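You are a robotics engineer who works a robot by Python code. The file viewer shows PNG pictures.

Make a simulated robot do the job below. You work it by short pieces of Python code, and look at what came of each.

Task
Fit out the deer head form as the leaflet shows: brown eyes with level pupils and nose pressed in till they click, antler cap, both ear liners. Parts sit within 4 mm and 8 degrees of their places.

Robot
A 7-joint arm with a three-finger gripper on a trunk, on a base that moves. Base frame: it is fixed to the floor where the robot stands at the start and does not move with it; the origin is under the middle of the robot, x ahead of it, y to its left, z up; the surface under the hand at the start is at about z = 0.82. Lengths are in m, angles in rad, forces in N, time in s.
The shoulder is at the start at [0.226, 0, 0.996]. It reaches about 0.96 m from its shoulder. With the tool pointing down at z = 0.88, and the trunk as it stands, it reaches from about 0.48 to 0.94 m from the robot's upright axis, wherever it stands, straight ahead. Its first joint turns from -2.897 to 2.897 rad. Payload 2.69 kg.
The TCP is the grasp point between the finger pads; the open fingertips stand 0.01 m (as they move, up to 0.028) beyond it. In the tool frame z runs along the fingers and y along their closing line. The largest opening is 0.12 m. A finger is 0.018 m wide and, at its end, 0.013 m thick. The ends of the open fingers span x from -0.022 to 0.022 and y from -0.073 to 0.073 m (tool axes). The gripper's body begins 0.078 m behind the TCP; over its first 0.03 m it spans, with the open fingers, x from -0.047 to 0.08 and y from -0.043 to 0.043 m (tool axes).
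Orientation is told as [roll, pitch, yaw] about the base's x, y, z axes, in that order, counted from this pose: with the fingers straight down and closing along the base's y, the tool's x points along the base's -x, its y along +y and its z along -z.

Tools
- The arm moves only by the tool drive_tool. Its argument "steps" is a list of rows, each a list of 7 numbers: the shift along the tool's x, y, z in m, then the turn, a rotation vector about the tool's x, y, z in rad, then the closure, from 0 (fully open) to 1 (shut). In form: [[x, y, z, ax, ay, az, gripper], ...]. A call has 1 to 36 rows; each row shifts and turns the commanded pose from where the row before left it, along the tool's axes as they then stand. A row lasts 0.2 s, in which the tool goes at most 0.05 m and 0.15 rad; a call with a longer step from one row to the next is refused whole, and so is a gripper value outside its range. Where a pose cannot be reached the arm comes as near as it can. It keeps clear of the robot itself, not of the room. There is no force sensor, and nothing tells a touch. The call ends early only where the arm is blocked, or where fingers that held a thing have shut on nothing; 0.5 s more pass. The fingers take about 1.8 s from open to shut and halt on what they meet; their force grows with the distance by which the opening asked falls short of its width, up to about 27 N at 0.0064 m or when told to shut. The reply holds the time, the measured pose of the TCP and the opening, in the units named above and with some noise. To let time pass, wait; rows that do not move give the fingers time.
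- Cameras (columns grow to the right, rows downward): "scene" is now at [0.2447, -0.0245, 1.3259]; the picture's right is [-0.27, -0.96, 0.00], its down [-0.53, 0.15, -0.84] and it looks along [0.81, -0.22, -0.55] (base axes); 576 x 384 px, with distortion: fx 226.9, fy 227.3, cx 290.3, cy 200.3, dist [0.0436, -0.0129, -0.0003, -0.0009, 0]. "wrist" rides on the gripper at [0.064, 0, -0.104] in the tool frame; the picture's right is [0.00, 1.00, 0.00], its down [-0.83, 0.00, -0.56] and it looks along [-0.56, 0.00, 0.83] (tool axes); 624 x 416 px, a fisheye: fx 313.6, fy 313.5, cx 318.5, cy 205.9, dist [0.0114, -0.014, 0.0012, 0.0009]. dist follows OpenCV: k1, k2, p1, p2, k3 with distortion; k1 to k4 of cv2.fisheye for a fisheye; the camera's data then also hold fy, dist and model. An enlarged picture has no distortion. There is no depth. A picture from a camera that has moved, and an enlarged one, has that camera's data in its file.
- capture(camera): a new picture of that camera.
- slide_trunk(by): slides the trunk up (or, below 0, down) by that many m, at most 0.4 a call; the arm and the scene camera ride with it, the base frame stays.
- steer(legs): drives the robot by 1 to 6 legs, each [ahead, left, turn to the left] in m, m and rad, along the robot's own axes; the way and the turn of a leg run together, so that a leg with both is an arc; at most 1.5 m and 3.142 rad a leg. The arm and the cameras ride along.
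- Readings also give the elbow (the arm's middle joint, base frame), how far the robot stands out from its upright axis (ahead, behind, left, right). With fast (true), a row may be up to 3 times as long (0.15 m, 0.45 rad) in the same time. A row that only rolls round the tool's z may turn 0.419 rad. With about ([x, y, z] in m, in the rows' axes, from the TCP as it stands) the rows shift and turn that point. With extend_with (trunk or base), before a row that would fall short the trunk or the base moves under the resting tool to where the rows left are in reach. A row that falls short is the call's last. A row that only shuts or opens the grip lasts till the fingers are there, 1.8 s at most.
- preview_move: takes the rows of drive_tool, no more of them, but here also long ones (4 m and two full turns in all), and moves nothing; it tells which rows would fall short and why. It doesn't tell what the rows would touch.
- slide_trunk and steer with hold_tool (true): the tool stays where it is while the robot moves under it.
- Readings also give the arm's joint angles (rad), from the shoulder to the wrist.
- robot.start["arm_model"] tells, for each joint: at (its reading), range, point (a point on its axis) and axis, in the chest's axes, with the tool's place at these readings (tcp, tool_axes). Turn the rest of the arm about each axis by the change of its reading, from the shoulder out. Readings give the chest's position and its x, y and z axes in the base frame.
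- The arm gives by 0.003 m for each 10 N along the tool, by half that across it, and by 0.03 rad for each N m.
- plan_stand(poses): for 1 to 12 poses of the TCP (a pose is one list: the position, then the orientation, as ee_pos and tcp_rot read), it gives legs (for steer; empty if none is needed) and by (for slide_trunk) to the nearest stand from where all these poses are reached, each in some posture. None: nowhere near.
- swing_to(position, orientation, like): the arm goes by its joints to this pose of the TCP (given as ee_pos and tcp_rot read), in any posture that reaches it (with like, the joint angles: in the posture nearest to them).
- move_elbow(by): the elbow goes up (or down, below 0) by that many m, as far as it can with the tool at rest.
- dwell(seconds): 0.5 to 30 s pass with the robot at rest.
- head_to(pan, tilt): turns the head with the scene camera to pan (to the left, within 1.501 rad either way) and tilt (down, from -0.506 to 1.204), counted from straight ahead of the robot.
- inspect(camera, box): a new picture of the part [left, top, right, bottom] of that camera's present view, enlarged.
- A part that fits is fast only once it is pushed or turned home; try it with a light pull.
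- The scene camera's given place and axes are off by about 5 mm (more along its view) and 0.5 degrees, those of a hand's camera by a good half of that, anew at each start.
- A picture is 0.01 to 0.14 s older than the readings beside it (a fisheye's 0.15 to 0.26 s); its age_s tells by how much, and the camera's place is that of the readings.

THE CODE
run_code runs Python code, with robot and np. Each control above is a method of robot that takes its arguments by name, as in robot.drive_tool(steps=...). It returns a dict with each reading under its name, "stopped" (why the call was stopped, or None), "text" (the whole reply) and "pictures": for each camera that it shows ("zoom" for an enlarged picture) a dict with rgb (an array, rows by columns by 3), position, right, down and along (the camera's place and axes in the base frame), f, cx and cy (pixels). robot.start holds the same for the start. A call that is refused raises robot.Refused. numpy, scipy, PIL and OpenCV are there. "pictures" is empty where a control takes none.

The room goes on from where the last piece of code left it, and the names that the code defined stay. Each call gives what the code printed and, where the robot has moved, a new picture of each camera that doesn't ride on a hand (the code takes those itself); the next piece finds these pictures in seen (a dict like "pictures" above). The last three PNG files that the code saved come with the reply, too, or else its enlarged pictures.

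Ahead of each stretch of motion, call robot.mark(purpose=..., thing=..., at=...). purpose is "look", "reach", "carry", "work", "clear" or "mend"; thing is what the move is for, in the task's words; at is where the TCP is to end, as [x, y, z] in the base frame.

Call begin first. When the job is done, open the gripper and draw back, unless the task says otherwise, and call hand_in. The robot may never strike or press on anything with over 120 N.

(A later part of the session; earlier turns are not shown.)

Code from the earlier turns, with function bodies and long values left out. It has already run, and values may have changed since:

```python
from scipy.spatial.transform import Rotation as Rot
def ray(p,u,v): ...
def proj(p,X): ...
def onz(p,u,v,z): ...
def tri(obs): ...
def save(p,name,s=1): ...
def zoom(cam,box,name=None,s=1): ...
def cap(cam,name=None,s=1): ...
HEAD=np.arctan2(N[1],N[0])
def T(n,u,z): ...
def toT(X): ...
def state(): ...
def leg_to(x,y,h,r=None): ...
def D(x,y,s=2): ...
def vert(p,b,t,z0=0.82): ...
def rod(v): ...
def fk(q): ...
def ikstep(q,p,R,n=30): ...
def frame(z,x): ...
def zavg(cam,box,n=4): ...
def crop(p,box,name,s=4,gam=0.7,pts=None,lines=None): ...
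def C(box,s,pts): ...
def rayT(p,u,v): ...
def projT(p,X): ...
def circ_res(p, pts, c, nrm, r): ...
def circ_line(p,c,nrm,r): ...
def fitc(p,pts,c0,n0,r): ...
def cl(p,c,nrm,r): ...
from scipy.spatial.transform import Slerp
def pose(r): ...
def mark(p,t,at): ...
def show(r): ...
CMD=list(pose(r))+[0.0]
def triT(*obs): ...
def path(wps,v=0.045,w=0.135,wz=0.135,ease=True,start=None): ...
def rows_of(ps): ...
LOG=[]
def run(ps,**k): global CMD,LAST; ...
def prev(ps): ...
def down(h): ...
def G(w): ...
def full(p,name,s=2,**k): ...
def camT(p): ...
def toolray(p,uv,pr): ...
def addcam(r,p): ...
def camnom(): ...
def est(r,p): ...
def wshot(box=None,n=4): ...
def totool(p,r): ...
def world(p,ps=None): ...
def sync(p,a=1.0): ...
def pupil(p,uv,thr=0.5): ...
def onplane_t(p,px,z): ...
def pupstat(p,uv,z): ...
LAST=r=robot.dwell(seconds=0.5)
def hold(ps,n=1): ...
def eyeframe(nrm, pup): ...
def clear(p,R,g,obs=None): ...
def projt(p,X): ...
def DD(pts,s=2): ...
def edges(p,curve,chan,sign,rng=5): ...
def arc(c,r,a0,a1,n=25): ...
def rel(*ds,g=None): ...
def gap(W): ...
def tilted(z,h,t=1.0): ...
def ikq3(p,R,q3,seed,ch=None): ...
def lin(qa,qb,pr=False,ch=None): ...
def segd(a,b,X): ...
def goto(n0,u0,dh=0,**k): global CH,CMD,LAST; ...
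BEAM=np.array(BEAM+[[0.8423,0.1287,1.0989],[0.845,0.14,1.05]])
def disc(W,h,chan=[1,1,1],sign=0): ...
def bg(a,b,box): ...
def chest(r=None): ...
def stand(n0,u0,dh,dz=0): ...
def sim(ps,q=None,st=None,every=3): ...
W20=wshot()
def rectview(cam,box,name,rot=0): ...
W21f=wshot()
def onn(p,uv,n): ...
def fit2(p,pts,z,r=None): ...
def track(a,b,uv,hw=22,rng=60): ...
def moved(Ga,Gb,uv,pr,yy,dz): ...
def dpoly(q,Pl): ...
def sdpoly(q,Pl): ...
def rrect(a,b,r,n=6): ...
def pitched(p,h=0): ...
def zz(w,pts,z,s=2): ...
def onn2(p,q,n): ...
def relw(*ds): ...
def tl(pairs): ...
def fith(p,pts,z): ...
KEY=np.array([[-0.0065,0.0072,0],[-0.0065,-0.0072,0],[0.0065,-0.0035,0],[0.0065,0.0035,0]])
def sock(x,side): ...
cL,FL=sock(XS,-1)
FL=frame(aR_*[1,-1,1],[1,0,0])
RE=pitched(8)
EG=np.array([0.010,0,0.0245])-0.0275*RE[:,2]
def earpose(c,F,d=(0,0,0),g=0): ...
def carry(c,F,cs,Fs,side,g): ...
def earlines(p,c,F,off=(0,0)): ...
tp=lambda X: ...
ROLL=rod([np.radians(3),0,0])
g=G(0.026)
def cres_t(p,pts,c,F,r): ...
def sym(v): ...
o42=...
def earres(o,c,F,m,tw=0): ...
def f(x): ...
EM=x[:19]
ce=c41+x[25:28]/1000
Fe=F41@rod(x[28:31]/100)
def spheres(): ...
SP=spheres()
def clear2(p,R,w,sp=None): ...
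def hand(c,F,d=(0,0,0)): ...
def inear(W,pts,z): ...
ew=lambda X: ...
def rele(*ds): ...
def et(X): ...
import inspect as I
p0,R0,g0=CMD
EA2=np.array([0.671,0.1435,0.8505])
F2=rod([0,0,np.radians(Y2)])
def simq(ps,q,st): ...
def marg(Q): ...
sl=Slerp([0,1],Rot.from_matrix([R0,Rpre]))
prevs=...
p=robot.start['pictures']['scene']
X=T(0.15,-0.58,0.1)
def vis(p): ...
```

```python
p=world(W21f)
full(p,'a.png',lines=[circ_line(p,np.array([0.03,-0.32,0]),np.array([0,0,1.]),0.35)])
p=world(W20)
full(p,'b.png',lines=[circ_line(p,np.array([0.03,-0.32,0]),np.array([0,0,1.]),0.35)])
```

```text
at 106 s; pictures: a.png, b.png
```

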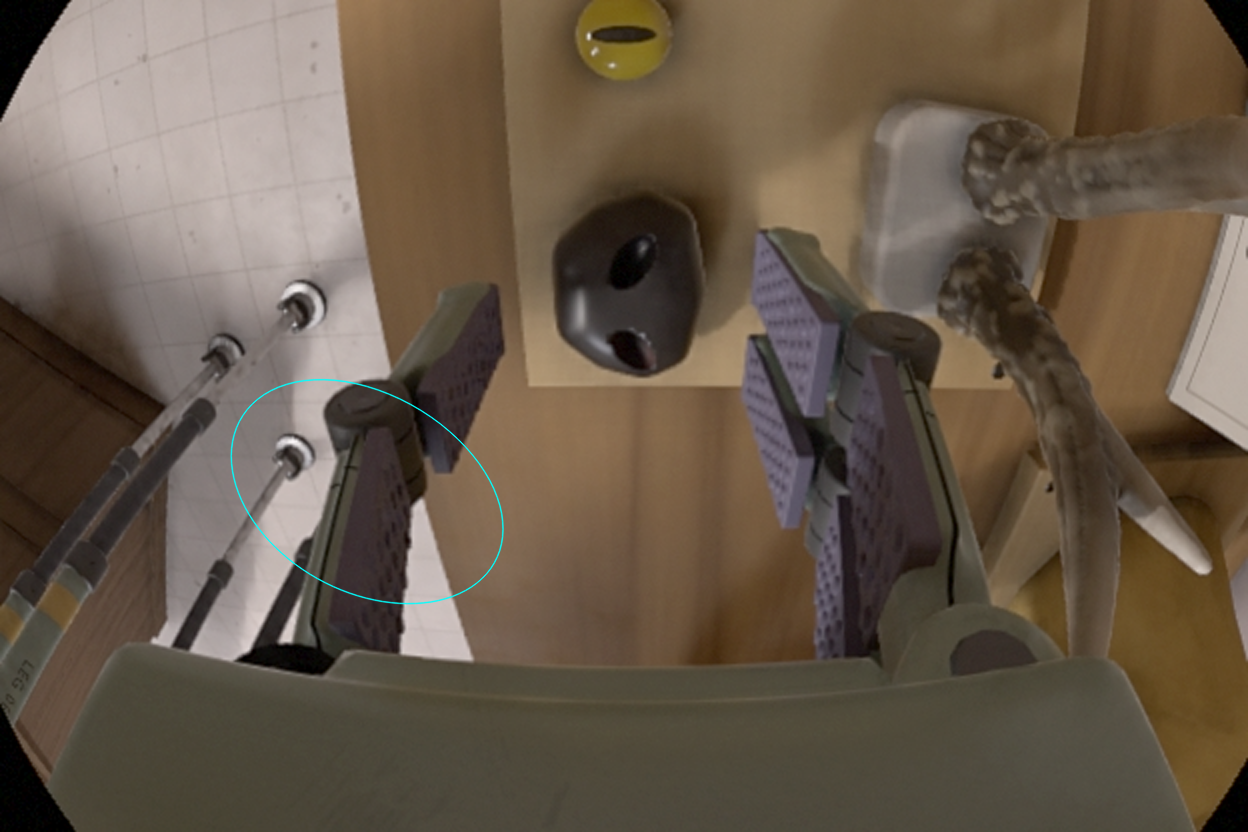

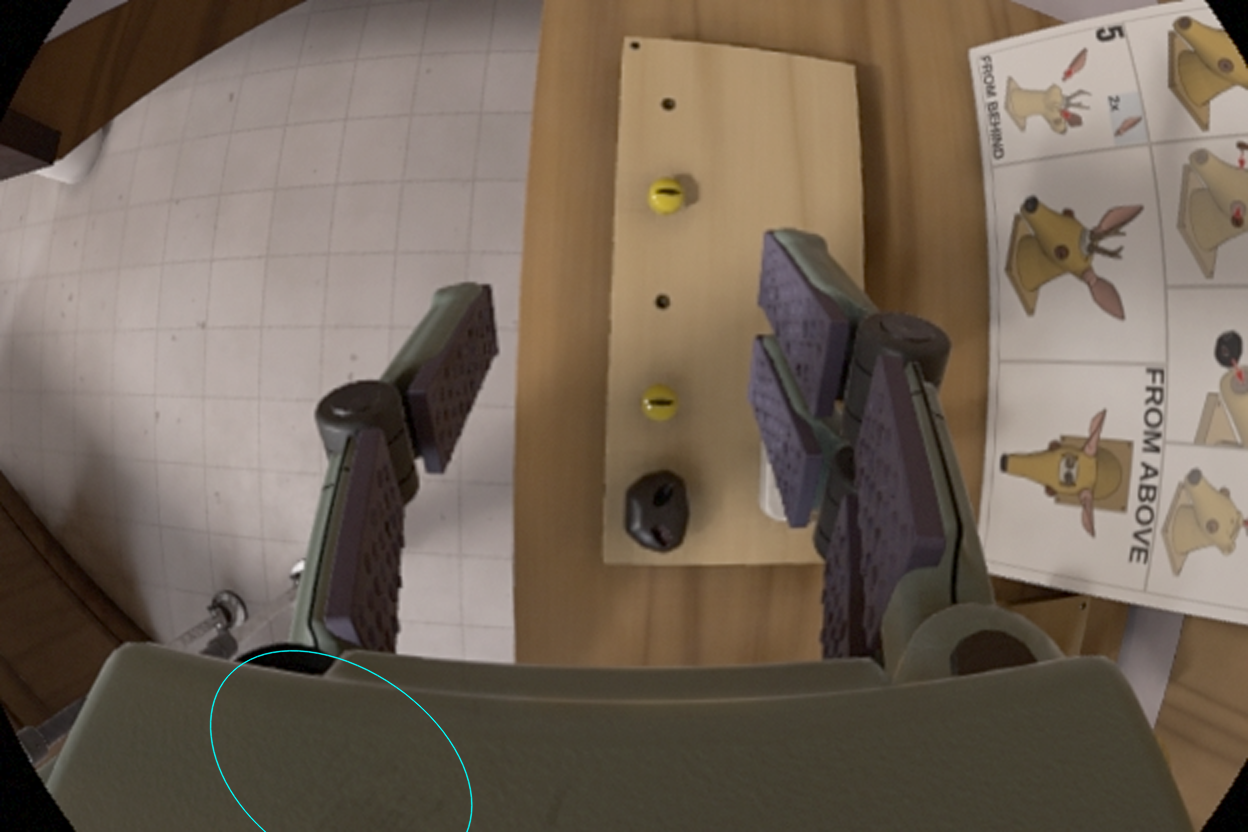

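```python
a=path([(p0-R0[:,2]*0.03,R0,g0),(p0-R0[:,2]*0.07,R0,g0)],v=0.02,ease=False)
a=[[p0-R0[:,2]*0.006,R0,g0]]+a
b=path([(p0-R0[:,2]*0.11,R0,g0),(np.array([0.73,0.50,1.08]),sl(0.4).as_matrix(),G(0.056)),(np.array([0.595,0.475,1.045]),sl(0.95).as_matrix(),G(0.056))],start=a[-1],v=0.04)
ps=a+b
prev(ps);Q,E,EL=simq(ps,np.array(LAST['joint angles']),chest());print(marg(Q),E.max(),EL[-1])
print(min(clear2(p,R,0.056 if i>len(a) else 0.049).min() for i,(p,R,_) in enumerate(ps)))
if E.max()<0.001 and 'short' not in robot.preview_move(steps=rows_of(ps))['text'].replace('none','').replace('No row',''):
    mark('clear','ear liner',ps[-1][0]);run(ps)
    print('moved')
```

```text
14 every row is in reach
[1.1698 0.7452 1.4447 0.1549 0.5814 1.0866 2.2946] 6.955713072750541e-05 [0.0723 0.457  0.8906]
0.008639137971879927
t 108.9 stop None p [0.5934 0.4737 1.0455] x [-0.5375 -0.8207 -0.1936] z [ 0.0362  0.2069 -0.9777] w 0.0549
 q [-1.684, 1.204, 1.103, 2.416, 2.276, 0.942, -0.681] elbow [0.0765 0.4555 0.8837] trunk [-0.573, 0.04]
 err tool mm [ 0.1767  0.7674 -1.9557] rot mrad [-1534.452   -778.5592  2153.3503]
moved
at 109 s; pictures: scene
```

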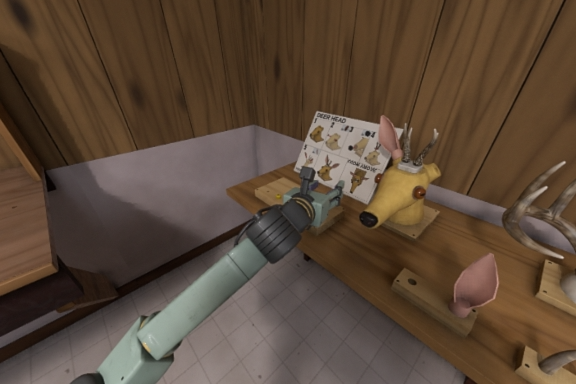

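```python
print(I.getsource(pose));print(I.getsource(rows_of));print(LAST['tcp_rot'])
import types
mine={'R0','p0','g0','Q','E','EL','a','b','A','M','X','I','sl','st','out','ap','ca','tg','pg','Rg','s1','sh','dw','pe','Re','vis','res','st0','Rpre','Q0','Q1','Q2','E0','E1','E2','S','uv','W','Wf','marg','simq','prevs','n0','u0','dh','x','c','r','k','v','f','d','p','i'}
import dis
def gl(co):
    s={i.argval for i in dis.get_instructions(co) if i.opname=='LOAD_GLOBAL'}
    for c_ in co.co_consts:
        if isinstance(c_,types.CodeType): s|=gl(c_)
    return s
for k_,v_ in list(globals().items()):
    if isinstance(v_,types.FunctionType) and v_.__globals__ is globals():
        s_=gl(v_.__code__)&mine
        if s_: print(k_,s_)
```

```text
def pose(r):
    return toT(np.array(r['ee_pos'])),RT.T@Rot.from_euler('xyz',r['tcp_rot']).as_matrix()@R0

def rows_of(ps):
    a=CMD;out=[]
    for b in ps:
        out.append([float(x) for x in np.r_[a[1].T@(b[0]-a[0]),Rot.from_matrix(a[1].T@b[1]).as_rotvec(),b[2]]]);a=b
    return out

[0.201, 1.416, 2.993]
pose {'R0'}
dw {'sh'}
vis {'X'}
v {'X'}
at 109 s; pictures: none, as the robot has not moved
```

```python
Rear1=R0.copy();R0=np.diag([-1.,1,-1])
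p_,R_=pose(LAST);print(p_,1000*Rot.from_matrix(CMD[1].T@R_).as_rotvec())
assert np.linalg.norm(Rot.from_matrix(CMD[1].T@R_).as_rotvec())<0.03
S50=zavg('scene',[350,105,460,215]);full(S50,'a.png')
S50e=zavg('scene',[430,240,526,336])
tg=earpose(EA2,F2,(-0.045,0,0.006),G(0.056))
mark('reach','second ear liner',tg[0]);goto(0.02,-0.31,np.radians(21))
S=cap('scene');print(projT(S,np.array([EA2,cL,EA2+[0,0,0.16]])))
```

```text
[0.5934 0.4737 1.0455] [-3.0484  2.4962  2.3414]
t 112.3 stop None p [0.6179 0.1034 1.0467] x [0.1346 0.0771 0.9879] z [ 0.9395  0.3069 -0.152 ] w 0.0549
 q [-1.682, 1.206, 1.101, 2.414, 2.271, 0.942, -0.681] elbow [0.1008 0.0887 0.8815] trunk [-0.573, 0.04]
chest [ 0.1371 -0.2674  0.996 ] 0.36971032958188105
[[319.7924 232.2783]
 [330.3921 141.5078]
 [323.8681 188.2543]]
at 112 s; pictures: scene, a.png
```

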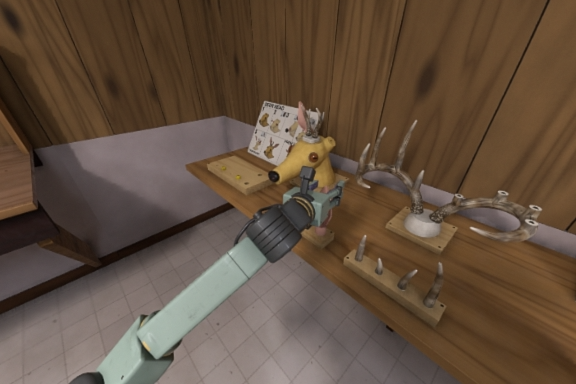

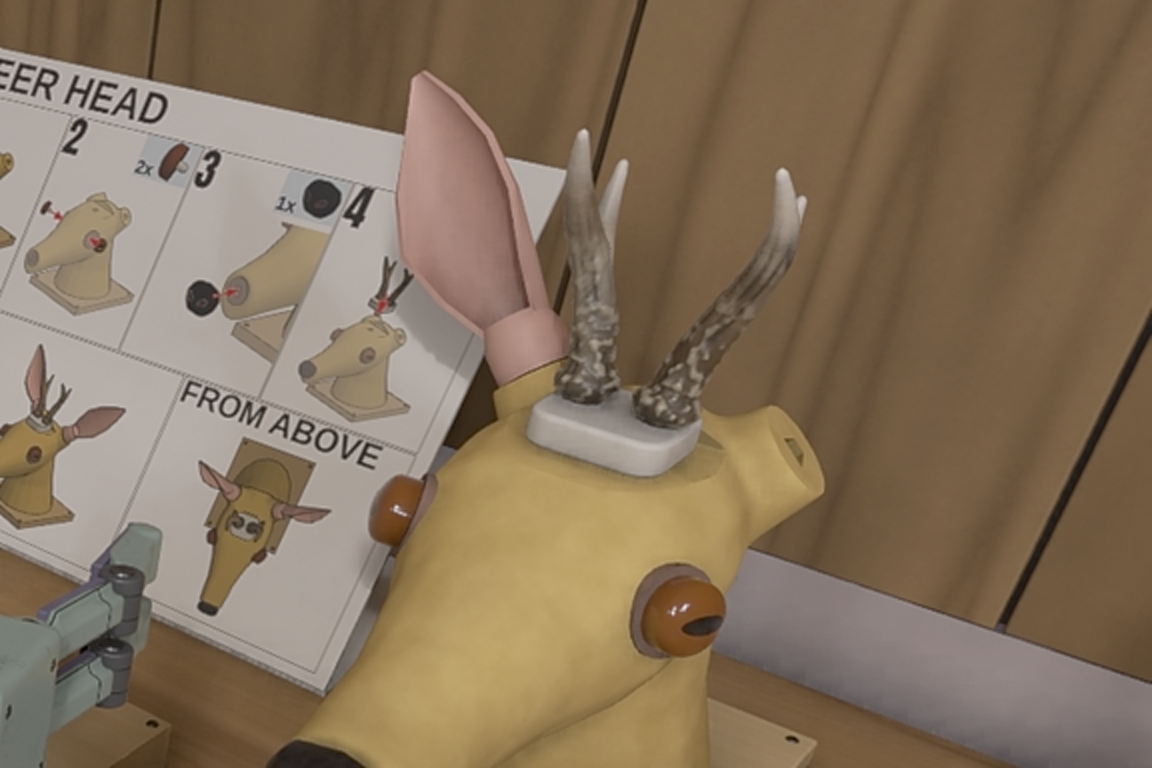

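```python
print(EM)
S51=zavg('scene',[282,110,378,174]);full(S51,'c.png',lines=[circ_line(S51,cL,FL[:,2],0.0213)])
ps=hold(path([(tg[0]+F2@[-0.004,0,0.07],tg[1],tg[2]),tg],v=0.035),2)
prev(ps);sim(ps)
mark('reach','second ear liner',EA2+F2@EG);run(ps)
W51=wshot([190,20,446,276]);w51=world(W51);full(W51,'a.png',lines=earlines(w51,EA2,F2)[:1],pts=projT(w51,EA2+np.r_[sym(EM[0:3]),sym(EM[3:6])]@F2.T))
```

```text
[-14.2594  32.0402  80.4627 -14.7654  29.102   80.4323  -6.7537  14.0013  25.2874  18.0014  -0.6058  27.6848  13.6617  -6.0227   7.0448 -21.6196
  -4.3294   4.3026 -25.6734]
8 every row is in reach
0 [0.615 0.108 1.031] [-1.71  1.17  1.14  2.42  2.3   0.92 -0.65] 0.0 elb [0.095 0.079 0.869]
3 [0.609 0.121 0.934] [-1.87  0.95  1.43  2.43  2.49  0.78 -0.49] 0.0 elb [0.074 0.023 0.792]
6 [0.613 0.122 0.885] [-1.95  0.87  1.58  2.4   2.57  0.69 -0.42] 0.0 elb [ 0.069 -0.005  0.764]
7 [0.613 0.122 0.885] [-1.95  0.87  1.58  2.4   2.57  0.69 -0.42] 0.0 elb [ 0.069 -0.005  0.764]
t 114.0 stop None p [0.6148 0.1206 0.885 ] x [0.1305 0.0515 0.9901] z [ 0.9305  0.3384 -0.1403] w 0.0549
 q [-1.95, 0.873, 1.578, 2.395, 2.569, 0.691, -0.424] elbow [ 0.0725 -0.0059  0.7657] trunk [-0.573, 0.04]
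 err tool mm [0.3935 2.3353 1.5584] rot mrad [-0.2136 -1.1187 -3.7959]
at 114 s; pictures: scene, c.png, a.png
```

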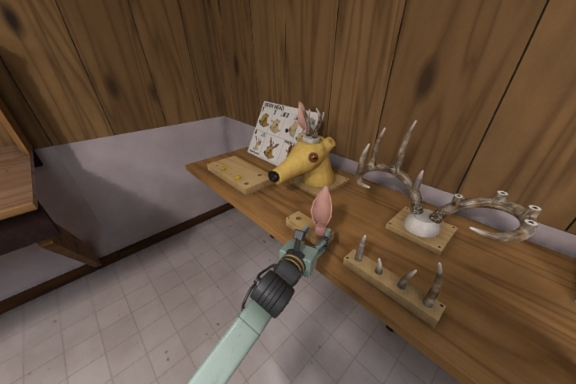

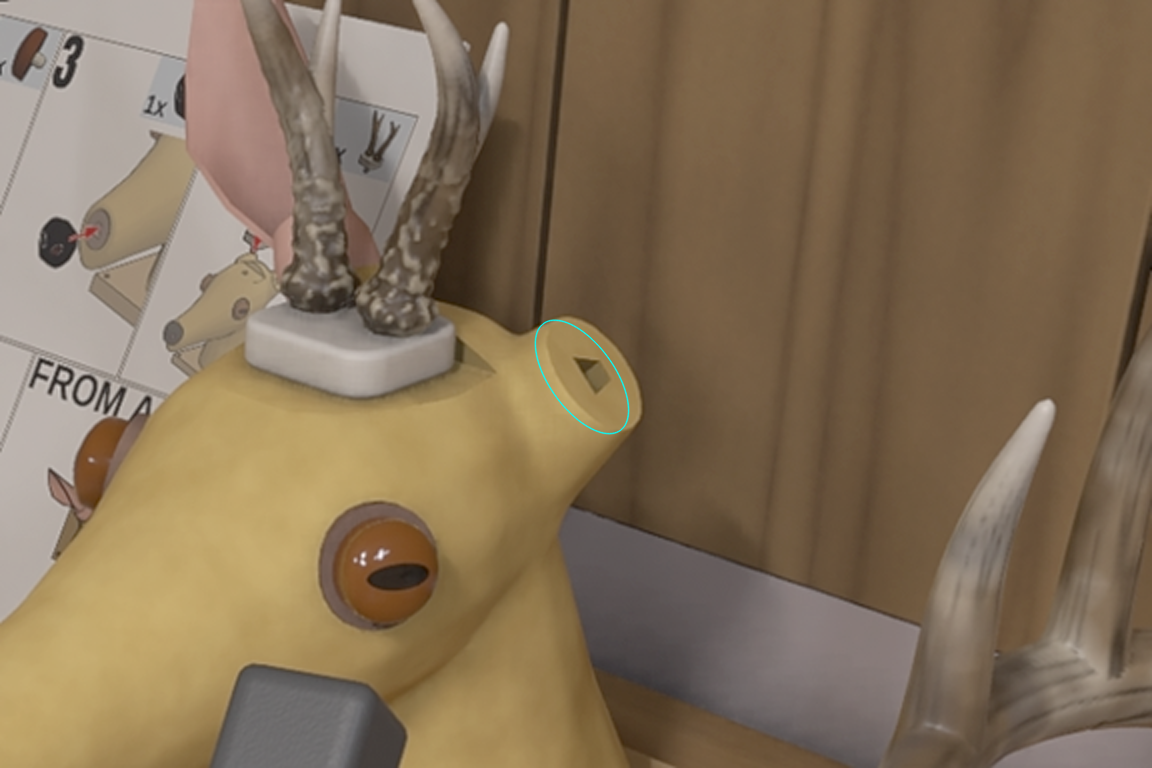

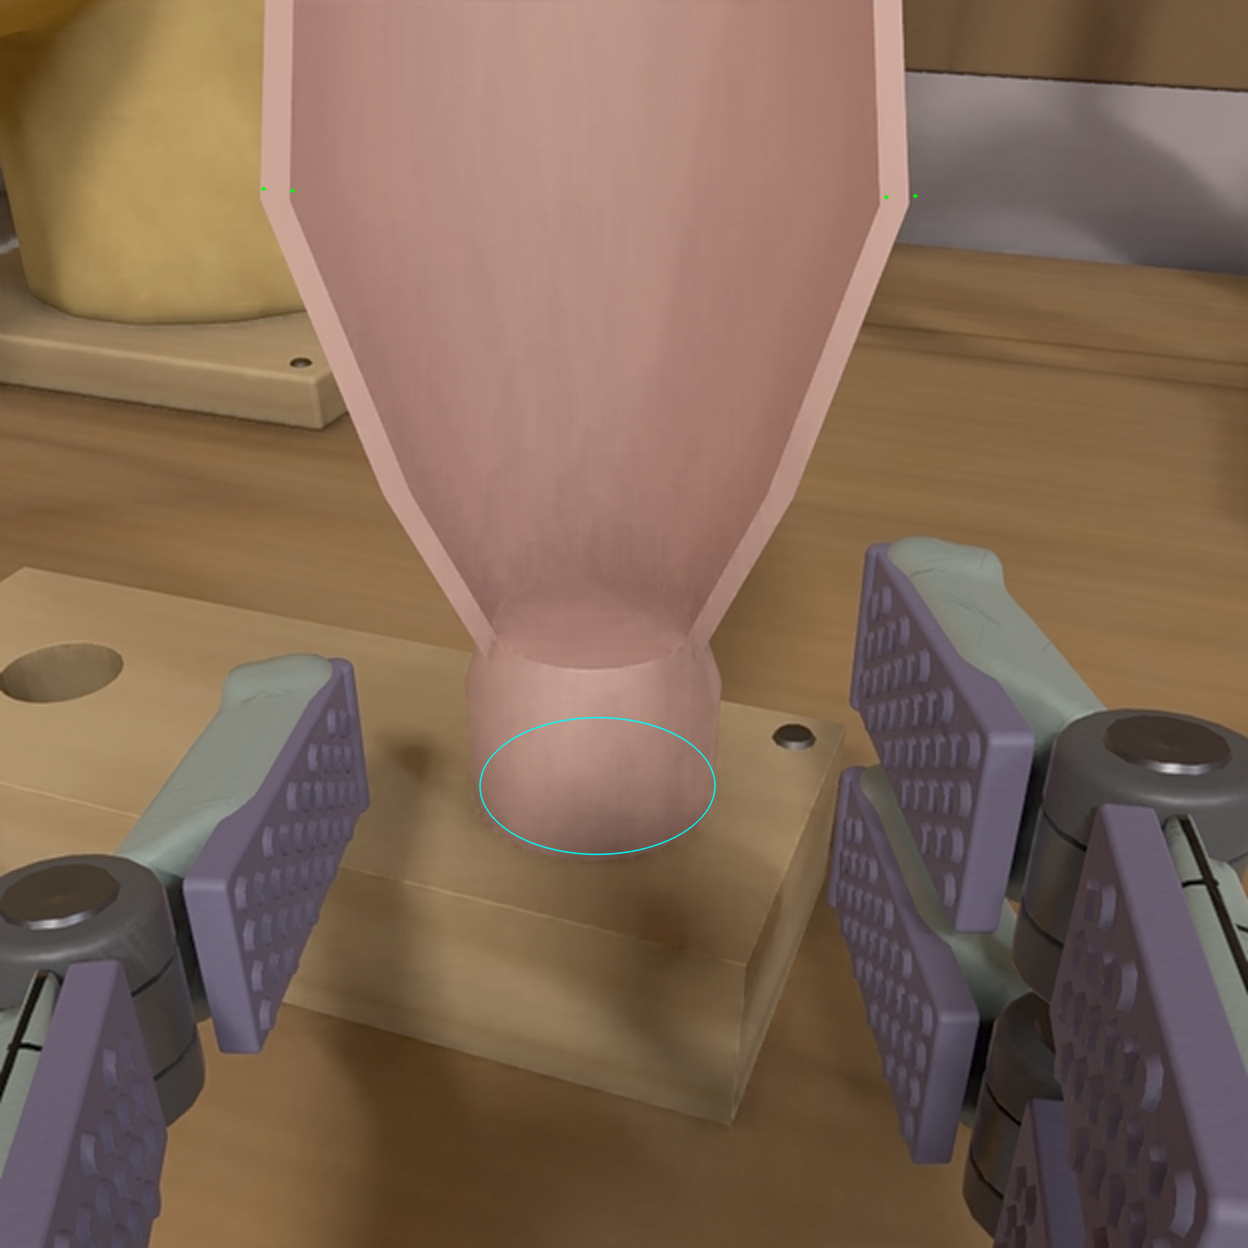

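```python
from scipy.optimize import least_squares
def f_(x):
    F=rod([0,0,x[3]]);c=EA2+x[:3]/1000
    X_=c+np.r_[sym(EM[0:3]),sym(EM[3:6]),sym(EM[6:9])]@F.T
    r1=(projT(w51,X_)-DD([(261,197),(909,206),(290,199),(880,206),(488,655),(697,657)])).ravel()
    b_=zz(w51,[(492,823),(530,846),(596,857),(660,847),(700,823)],c[2])
    return np.r_[r1,0.7*(np.linalg.norm(b_-c,axis=1)-0.018)*3000]
s_=least_squares(f_,[0,0,0,np.radians(20)]);print(s_.x[:3],np.degrees(s_.x[3]),s_.fun)
crop(W51,(220,300,380,450),'a.png',7)
```

```text
[ 0.5391  0.5474 -0.9173] 19.527734698493315 [ 0.69   -0.2    -0.3806 -0.5231  0.4923 -0.2342 -0.3515  0.0705 -0.4972  0.0071  0.3831  0.3737 -0.3872 -0.4919 -0.5309  0.0929  0.3143]
at 114 s; pictures: a.png
```

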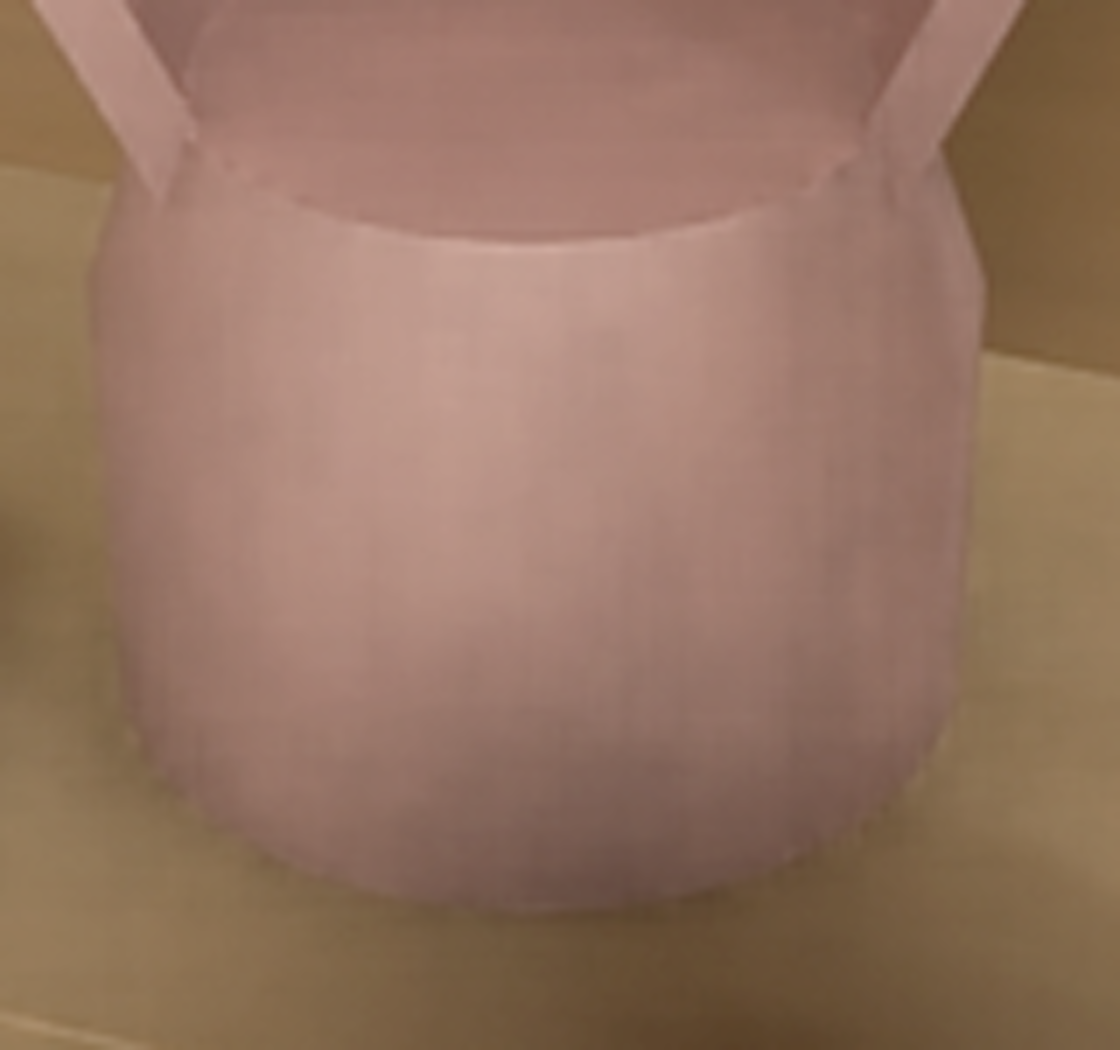

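```python
EA2=EA2+np.array([0.4,0.5,-0.6])/1000;F2=rod([0,0,np.radians(19.5)])
sync(W51,0.85)
ce1,Fe1=ce.copy(),Fe.copy()
Rg=F2@ROLL@RE;pg=EA2+F2@(EG+[0,-0.0008,0.0008])
print(1000*F2.T@(hand(EA2,F2)[0]-pg))
run(hold(path([(pg,Rg,G(0.051))],v=0.018))+[[pg,Rg,g]])
W=wshot([170,0,466,316]);full(W,'a.png')
```

```text
[-0.0772 -0.0222  0.4064]
t 115.9 stop None p [0.6547 0.1362 0.8779] x [ 0.151  -0.0072  0.9885] z [ 0.9308  0.3379 -0.1397] w 0.0384
 q [-1.792, 0.883, 1.522, 2.281, 2.632, 0.677, -0.415] elbow [0.1062 0.0207 0.7695] trunk [-0.573, 0.04]
 err tool mm [-1.2247  1.0252 -0.9896] rot mrad [ 0.4746 -0.7967  5.4286]
at 116 s; pictures: scene, a.png
```

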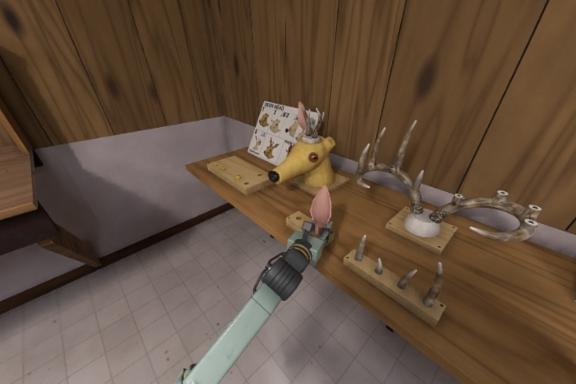

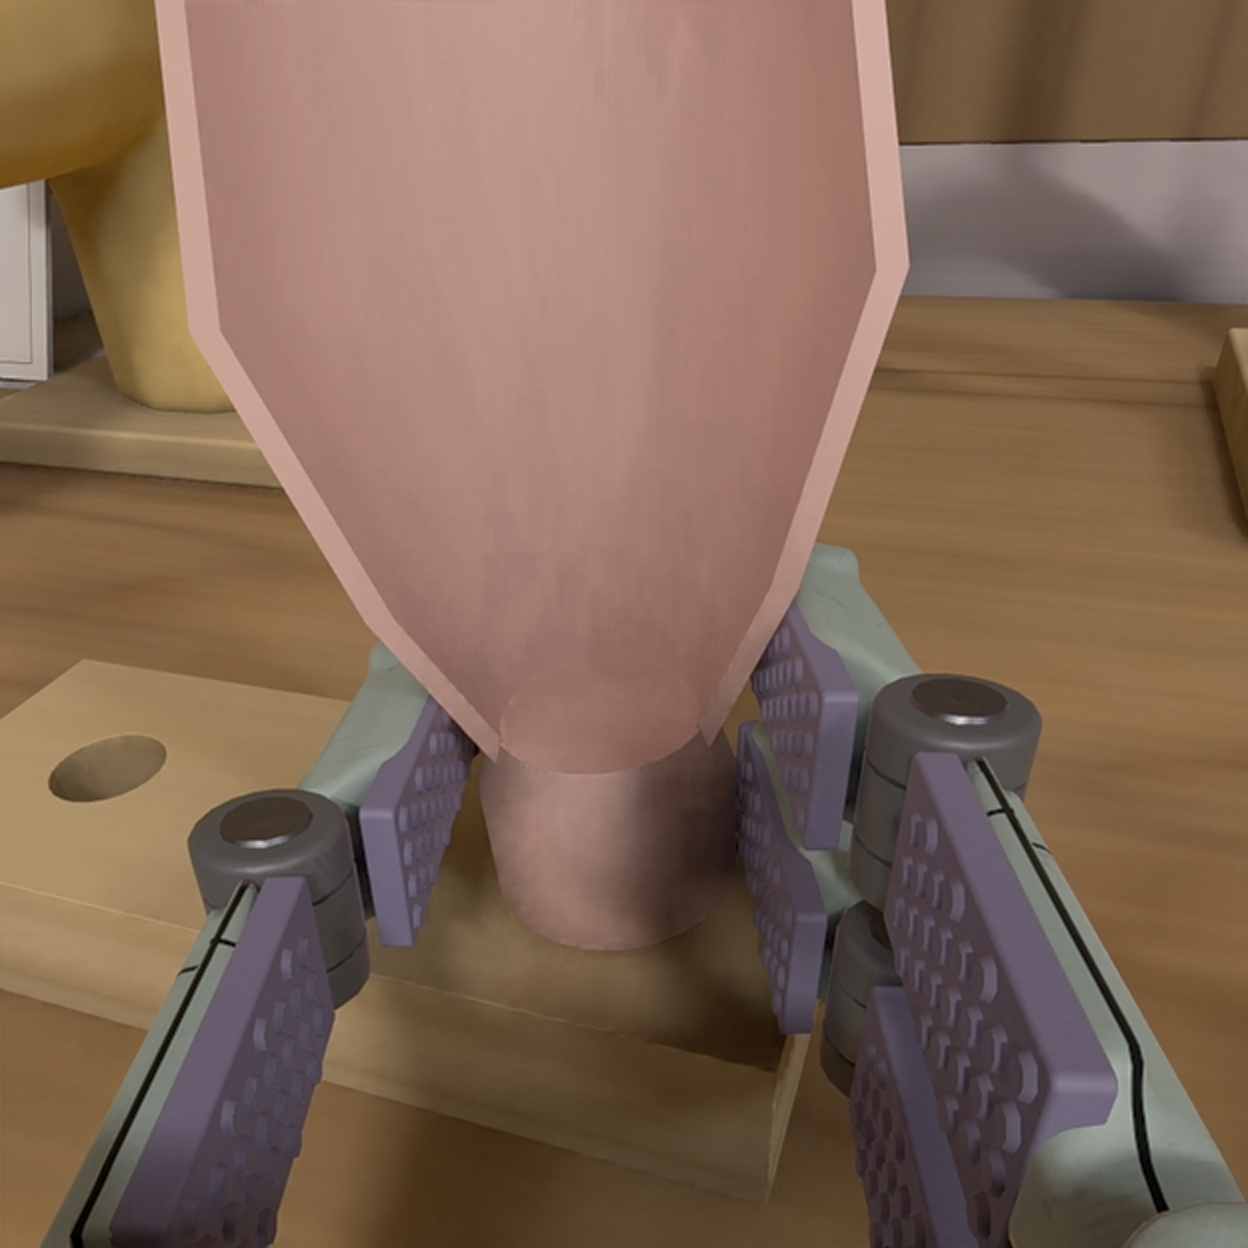

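```python
mark('carry','second ear liner',hand(cL,FL)[0])
ps=hold([[pg+[0,0,z_],Rg,g] for z_ in (0.006,0.022,0.055,0.095,0.12)],2)
run(ps)
W52=wshot([170,0,466,316]);W52b=wshot([250,130,386,266])
full(W52,'a.png');full(W52b,'b.png')
print({k_:v_ for k_,v_ in o42.items() if k_ not in('W','Wb')})
```

```text
t 117.4 stop None p [0.6568 0.1372 0.9981] x [ 0.1462 -0.0051  0.9892] z [ 0.9324  0.3349 -0.1361] w 0.0384
 q [-1.628, 1.103, 1.22, 2.307, 2.449, 0.86, -0.55] elbow [0.1279 0.0799 0.8444] trunk [-0.573, 0.04]
 err tool mm [-0.7066  0.8317  1.3307] rot mrad [-2.6791  3.1069  1.7623]
{'wo': [(185, 358), (912, 297)], 'wi': [(216, 358), (879, 302)], 'bt': [(270, 498), (864, 455)], 'cb': [(288, 830), (312, 892), (362, 944), (432, 983), (505, 1003), (600, 1011), (700, 999), (790, 965), (857, 920), (910, 863), (936, 800)], 'ct': [(287, 448), (335, 494), (405, 521), (470, 533), (545, 537), (640, 525), (715, 502), (785, 465), (832, 418), (590, 206), (450, 224), (360, 270), (720, 226)], 'pg': [(522, 1104), (762, 1092)], 'pt': [(577, 1122), (720, 1115)]}
at 117 s; pictures: scene, a.png, b.png
```

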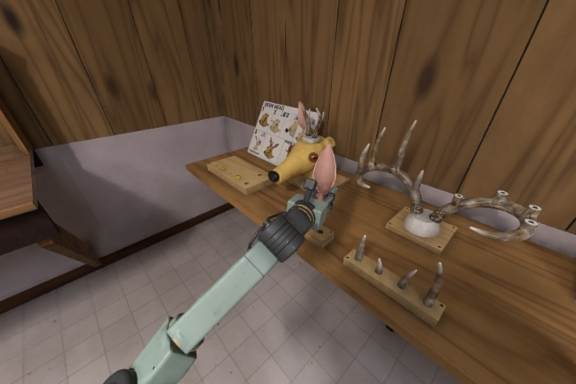

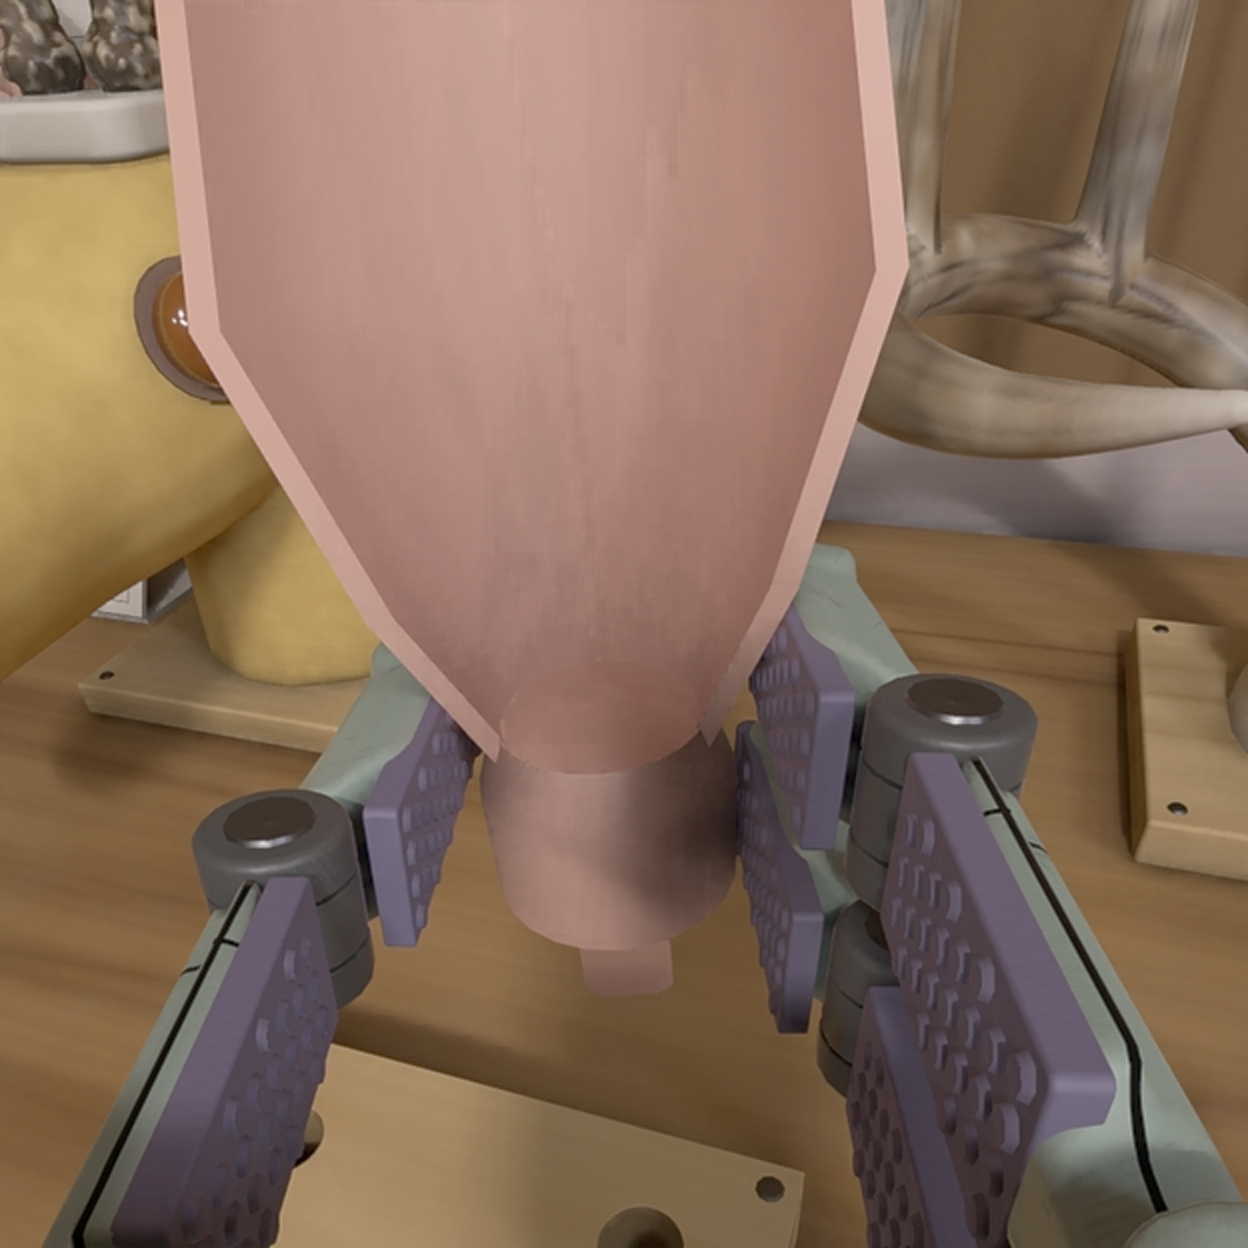

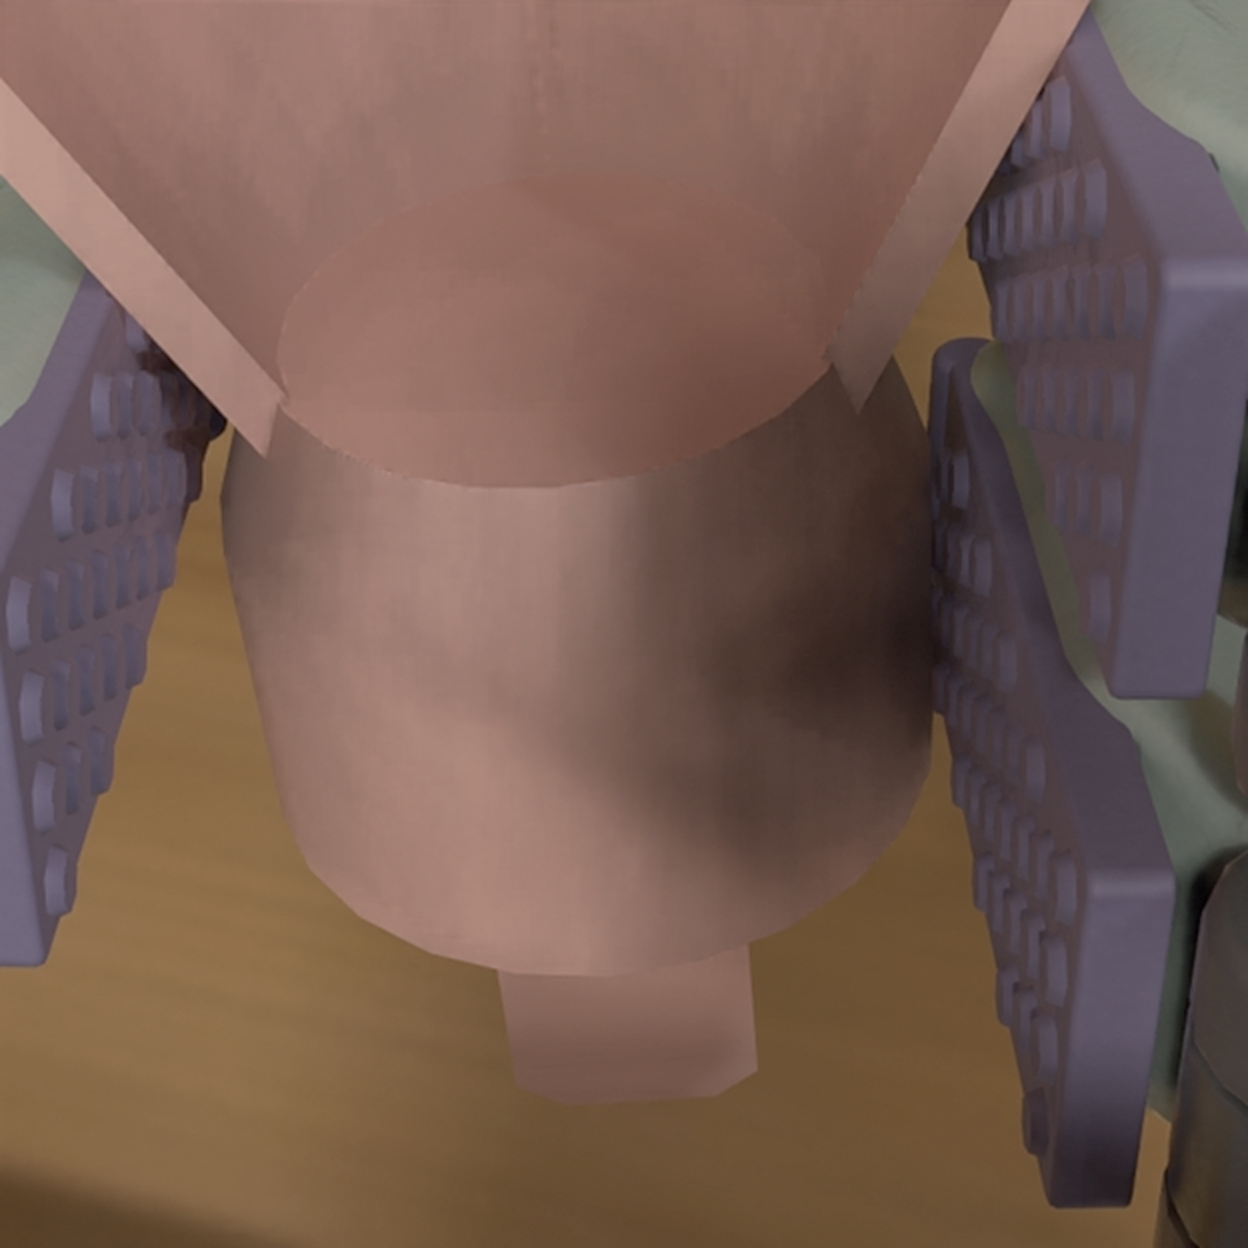

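```python
o52=dict(W=W52,Wb=W52b,wo=[(189,329),(908,267)],wi=[(220,329),(875,272)],bt=[(266,458),(859,413)],
 cb=[(285,797),(308,862),(358,916),(430,952),(500,969),(595,976),(700,963),(790,927),(853,884),(905,826),(930,768)],
 ct=[(284,403),(332,446),(402,473),(470,486),(545,487),(640,475),(715,451),(782,413),(828,368),(585,170),(450,190),(355,233),(720,192)],
 pg=[(517,1085),(757,1071)],pt=[(570,1104),(714,1097)])
def f_(x): return earres(o52,x[:3]/1000,Fe1@rod(x[3:6]),EM)
s_=least_squares(f_,np.r_[ce1*1000,0,0,0],loss='soft_l1');print(s_.x[:3],np.degrees(s_.x[3:]),np.round(s_.fun,1))
ce=s_.x[:3]/1000;Fe=Fe1@rod(s_.x[3:6])
print('from grasp',1000*Rg.T@(EA2-pg),np.degrees(Rot.from_matrix(Fe1.T@Rg.T@F2).as_rotvec()))
M=Slerp([0,1],Rot.from_matrix([CMD[1]@Fe,FL]))
cL2=cL+np.array([0.001,-0.0015,0])
wps=[hand(np.array([0.75,0.235,1.035]),M(0.35).as_matrix()),hand(np.array([0.86,0.288,1.068]),M(0.85).as_matrix()),hand(cL2,FL,(-0.02,0,0.044)),hand(cL2,FL,(0,0,0.041))]
ps=path(wps,v=0.035)
prev(ps);sim(ps)
EARP=np.array([[0,0,0.16],[0,0,0.14],[-.014,.032,.08],[-.014,-.032,.08],[0.012,0,.08],[-.014,.027,.12],[-.014,-.027,.12],[0,0,-0.026],[0,.018,0],[0,-.018,0],[.018,0,0]])
for p_,R_,_ in ps:
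    e_=p_+(ce+EARP@Fe.T)@R_.T
    print(np.round(p_,3),np.round(1000*clear2(p_,R_,0.039).min()),np.round(1000*clear(p_,R_,g,BEAM).min()),'ear',np.round(1000*np.linalg.norm(e_[:,None]-BEAM,axis=2).min()),np.round(1000*(np.linalg.norm(e_[:,None]-SP[:,:3],axis=2)-SP[:,3]).min()))
```

```text
[-25.0465   1.5032  22.4311] [0.1368 1.4241 0.6719] [ 0.2  0.7  0.1 -0.1 -0.1  0.3  0.1 -0.2 -0.1 -1.3 -0.1  0.1 -1.1 -0.3  0.4  0.1 -0.3 -0.1  0.4 -0.  -0.4 -0.5 -0.5  0.9  0.4 -0.2 -0.2 -0.4 -0.1
  0.1  0.3  0.7 -0.1  0.1  0.2 -0.8 -0.2 -0.1 -0.   0.1 -0.1  0.2 -0.2  0. ]
from grasp [-26.4474   0.7255  21.1187] [1.933  1.0445 0.4096]
12 every row is in reach
0 [0.662 0.149 1.008] [-1.61  1.15  1.2   2.26  2.41  0.84 -0.52] 0.0 elb [0.13  0.089 0.86 ]
3 [0.718 0.211 1.054] [-1.48  1.4   1.19  1.94  2.2   0.66 -0.25] 0.0 elb [0.164 0.121 0.946]
6 [0.797 0.253 1.084] [-1.29  1.63  1.3   1.56  1.89  0.48  0.22] 0.0 elb [0.232 0.129 1.026]
9 [0.889 0.276 1.089] [-1.    1.68  1.33  1.14  1.58  0.47  0.83] 0.0 elb [0.334 0.112 1.044]
11 [0.936 0.285 1.082] [-0.82  1.66  1.28  0.87  1.48  0.5   1.1 ] 0.0 elb [0.394 0.089 1.038]
[0.662 0.149 1.008] 177.0 87.0 ear 118.0 195.0
[0.678 0.171 1.025] 158.0 94.0 ear 119.0 172.0
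[0.696 0.192 1.04 ] 139.0 98.0 ear 121.0 148.0
[0.718 0.211 1.054] 122.0 88.0 ear 117.0 122.0
[0.742 0.228 1.066] 102.0 81.0 ear 101.0 98.0
[0.769 0.241 1.076] 89.0 80.0 ear 88.0 74.0
[0.797 0.253 1.084] 78.0 85.0 ear 81.0 53.0
[0.827 0.263 1.09 ] 61.0 89.0 ear 82.0 42.0
[0.858 0.271 1.091] 42.0 89.0 ear 88.0 46.0
[0.889 0.276 1.089] 41.0 78.0 ear 104.0 47.0
[0.921 0.281 1.086] 42.0 75.0 ear 126.0 47.0
[0.936 0.285 1.082] 42.0 75.0 ear 139.0 50.0
at 117 s; pictures: scene
```

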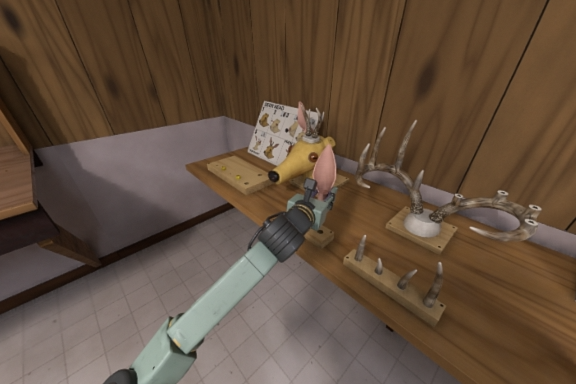

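```python
mark('carry','second ear liner',hand(cL2,FL)[0])
run(hold(ps,2))
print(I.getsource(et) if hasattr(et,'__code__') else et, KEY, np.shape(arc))
W53=wshot([245,160,395,310]);full(W53,'a.png')
S53=zavg('scene',[282,105,378,169]);full(S53,'b.png')
```

```text
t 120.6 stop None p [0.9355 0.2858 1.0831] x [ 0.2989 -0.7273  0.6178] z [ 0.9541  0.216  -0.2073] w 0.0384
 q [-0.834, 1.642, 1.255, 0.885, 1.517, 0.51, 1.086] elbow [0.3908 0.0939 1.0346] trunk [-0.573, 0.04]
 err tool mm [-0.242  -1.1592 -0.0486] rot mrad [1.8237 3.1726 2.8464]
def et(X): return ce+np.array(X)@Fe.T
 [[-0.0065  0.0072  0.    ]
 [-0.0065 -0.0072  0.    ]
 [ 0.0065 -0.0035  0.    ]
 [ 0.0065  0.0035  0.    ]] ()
at 121 s; pictures: scene, a.png, b.png
```

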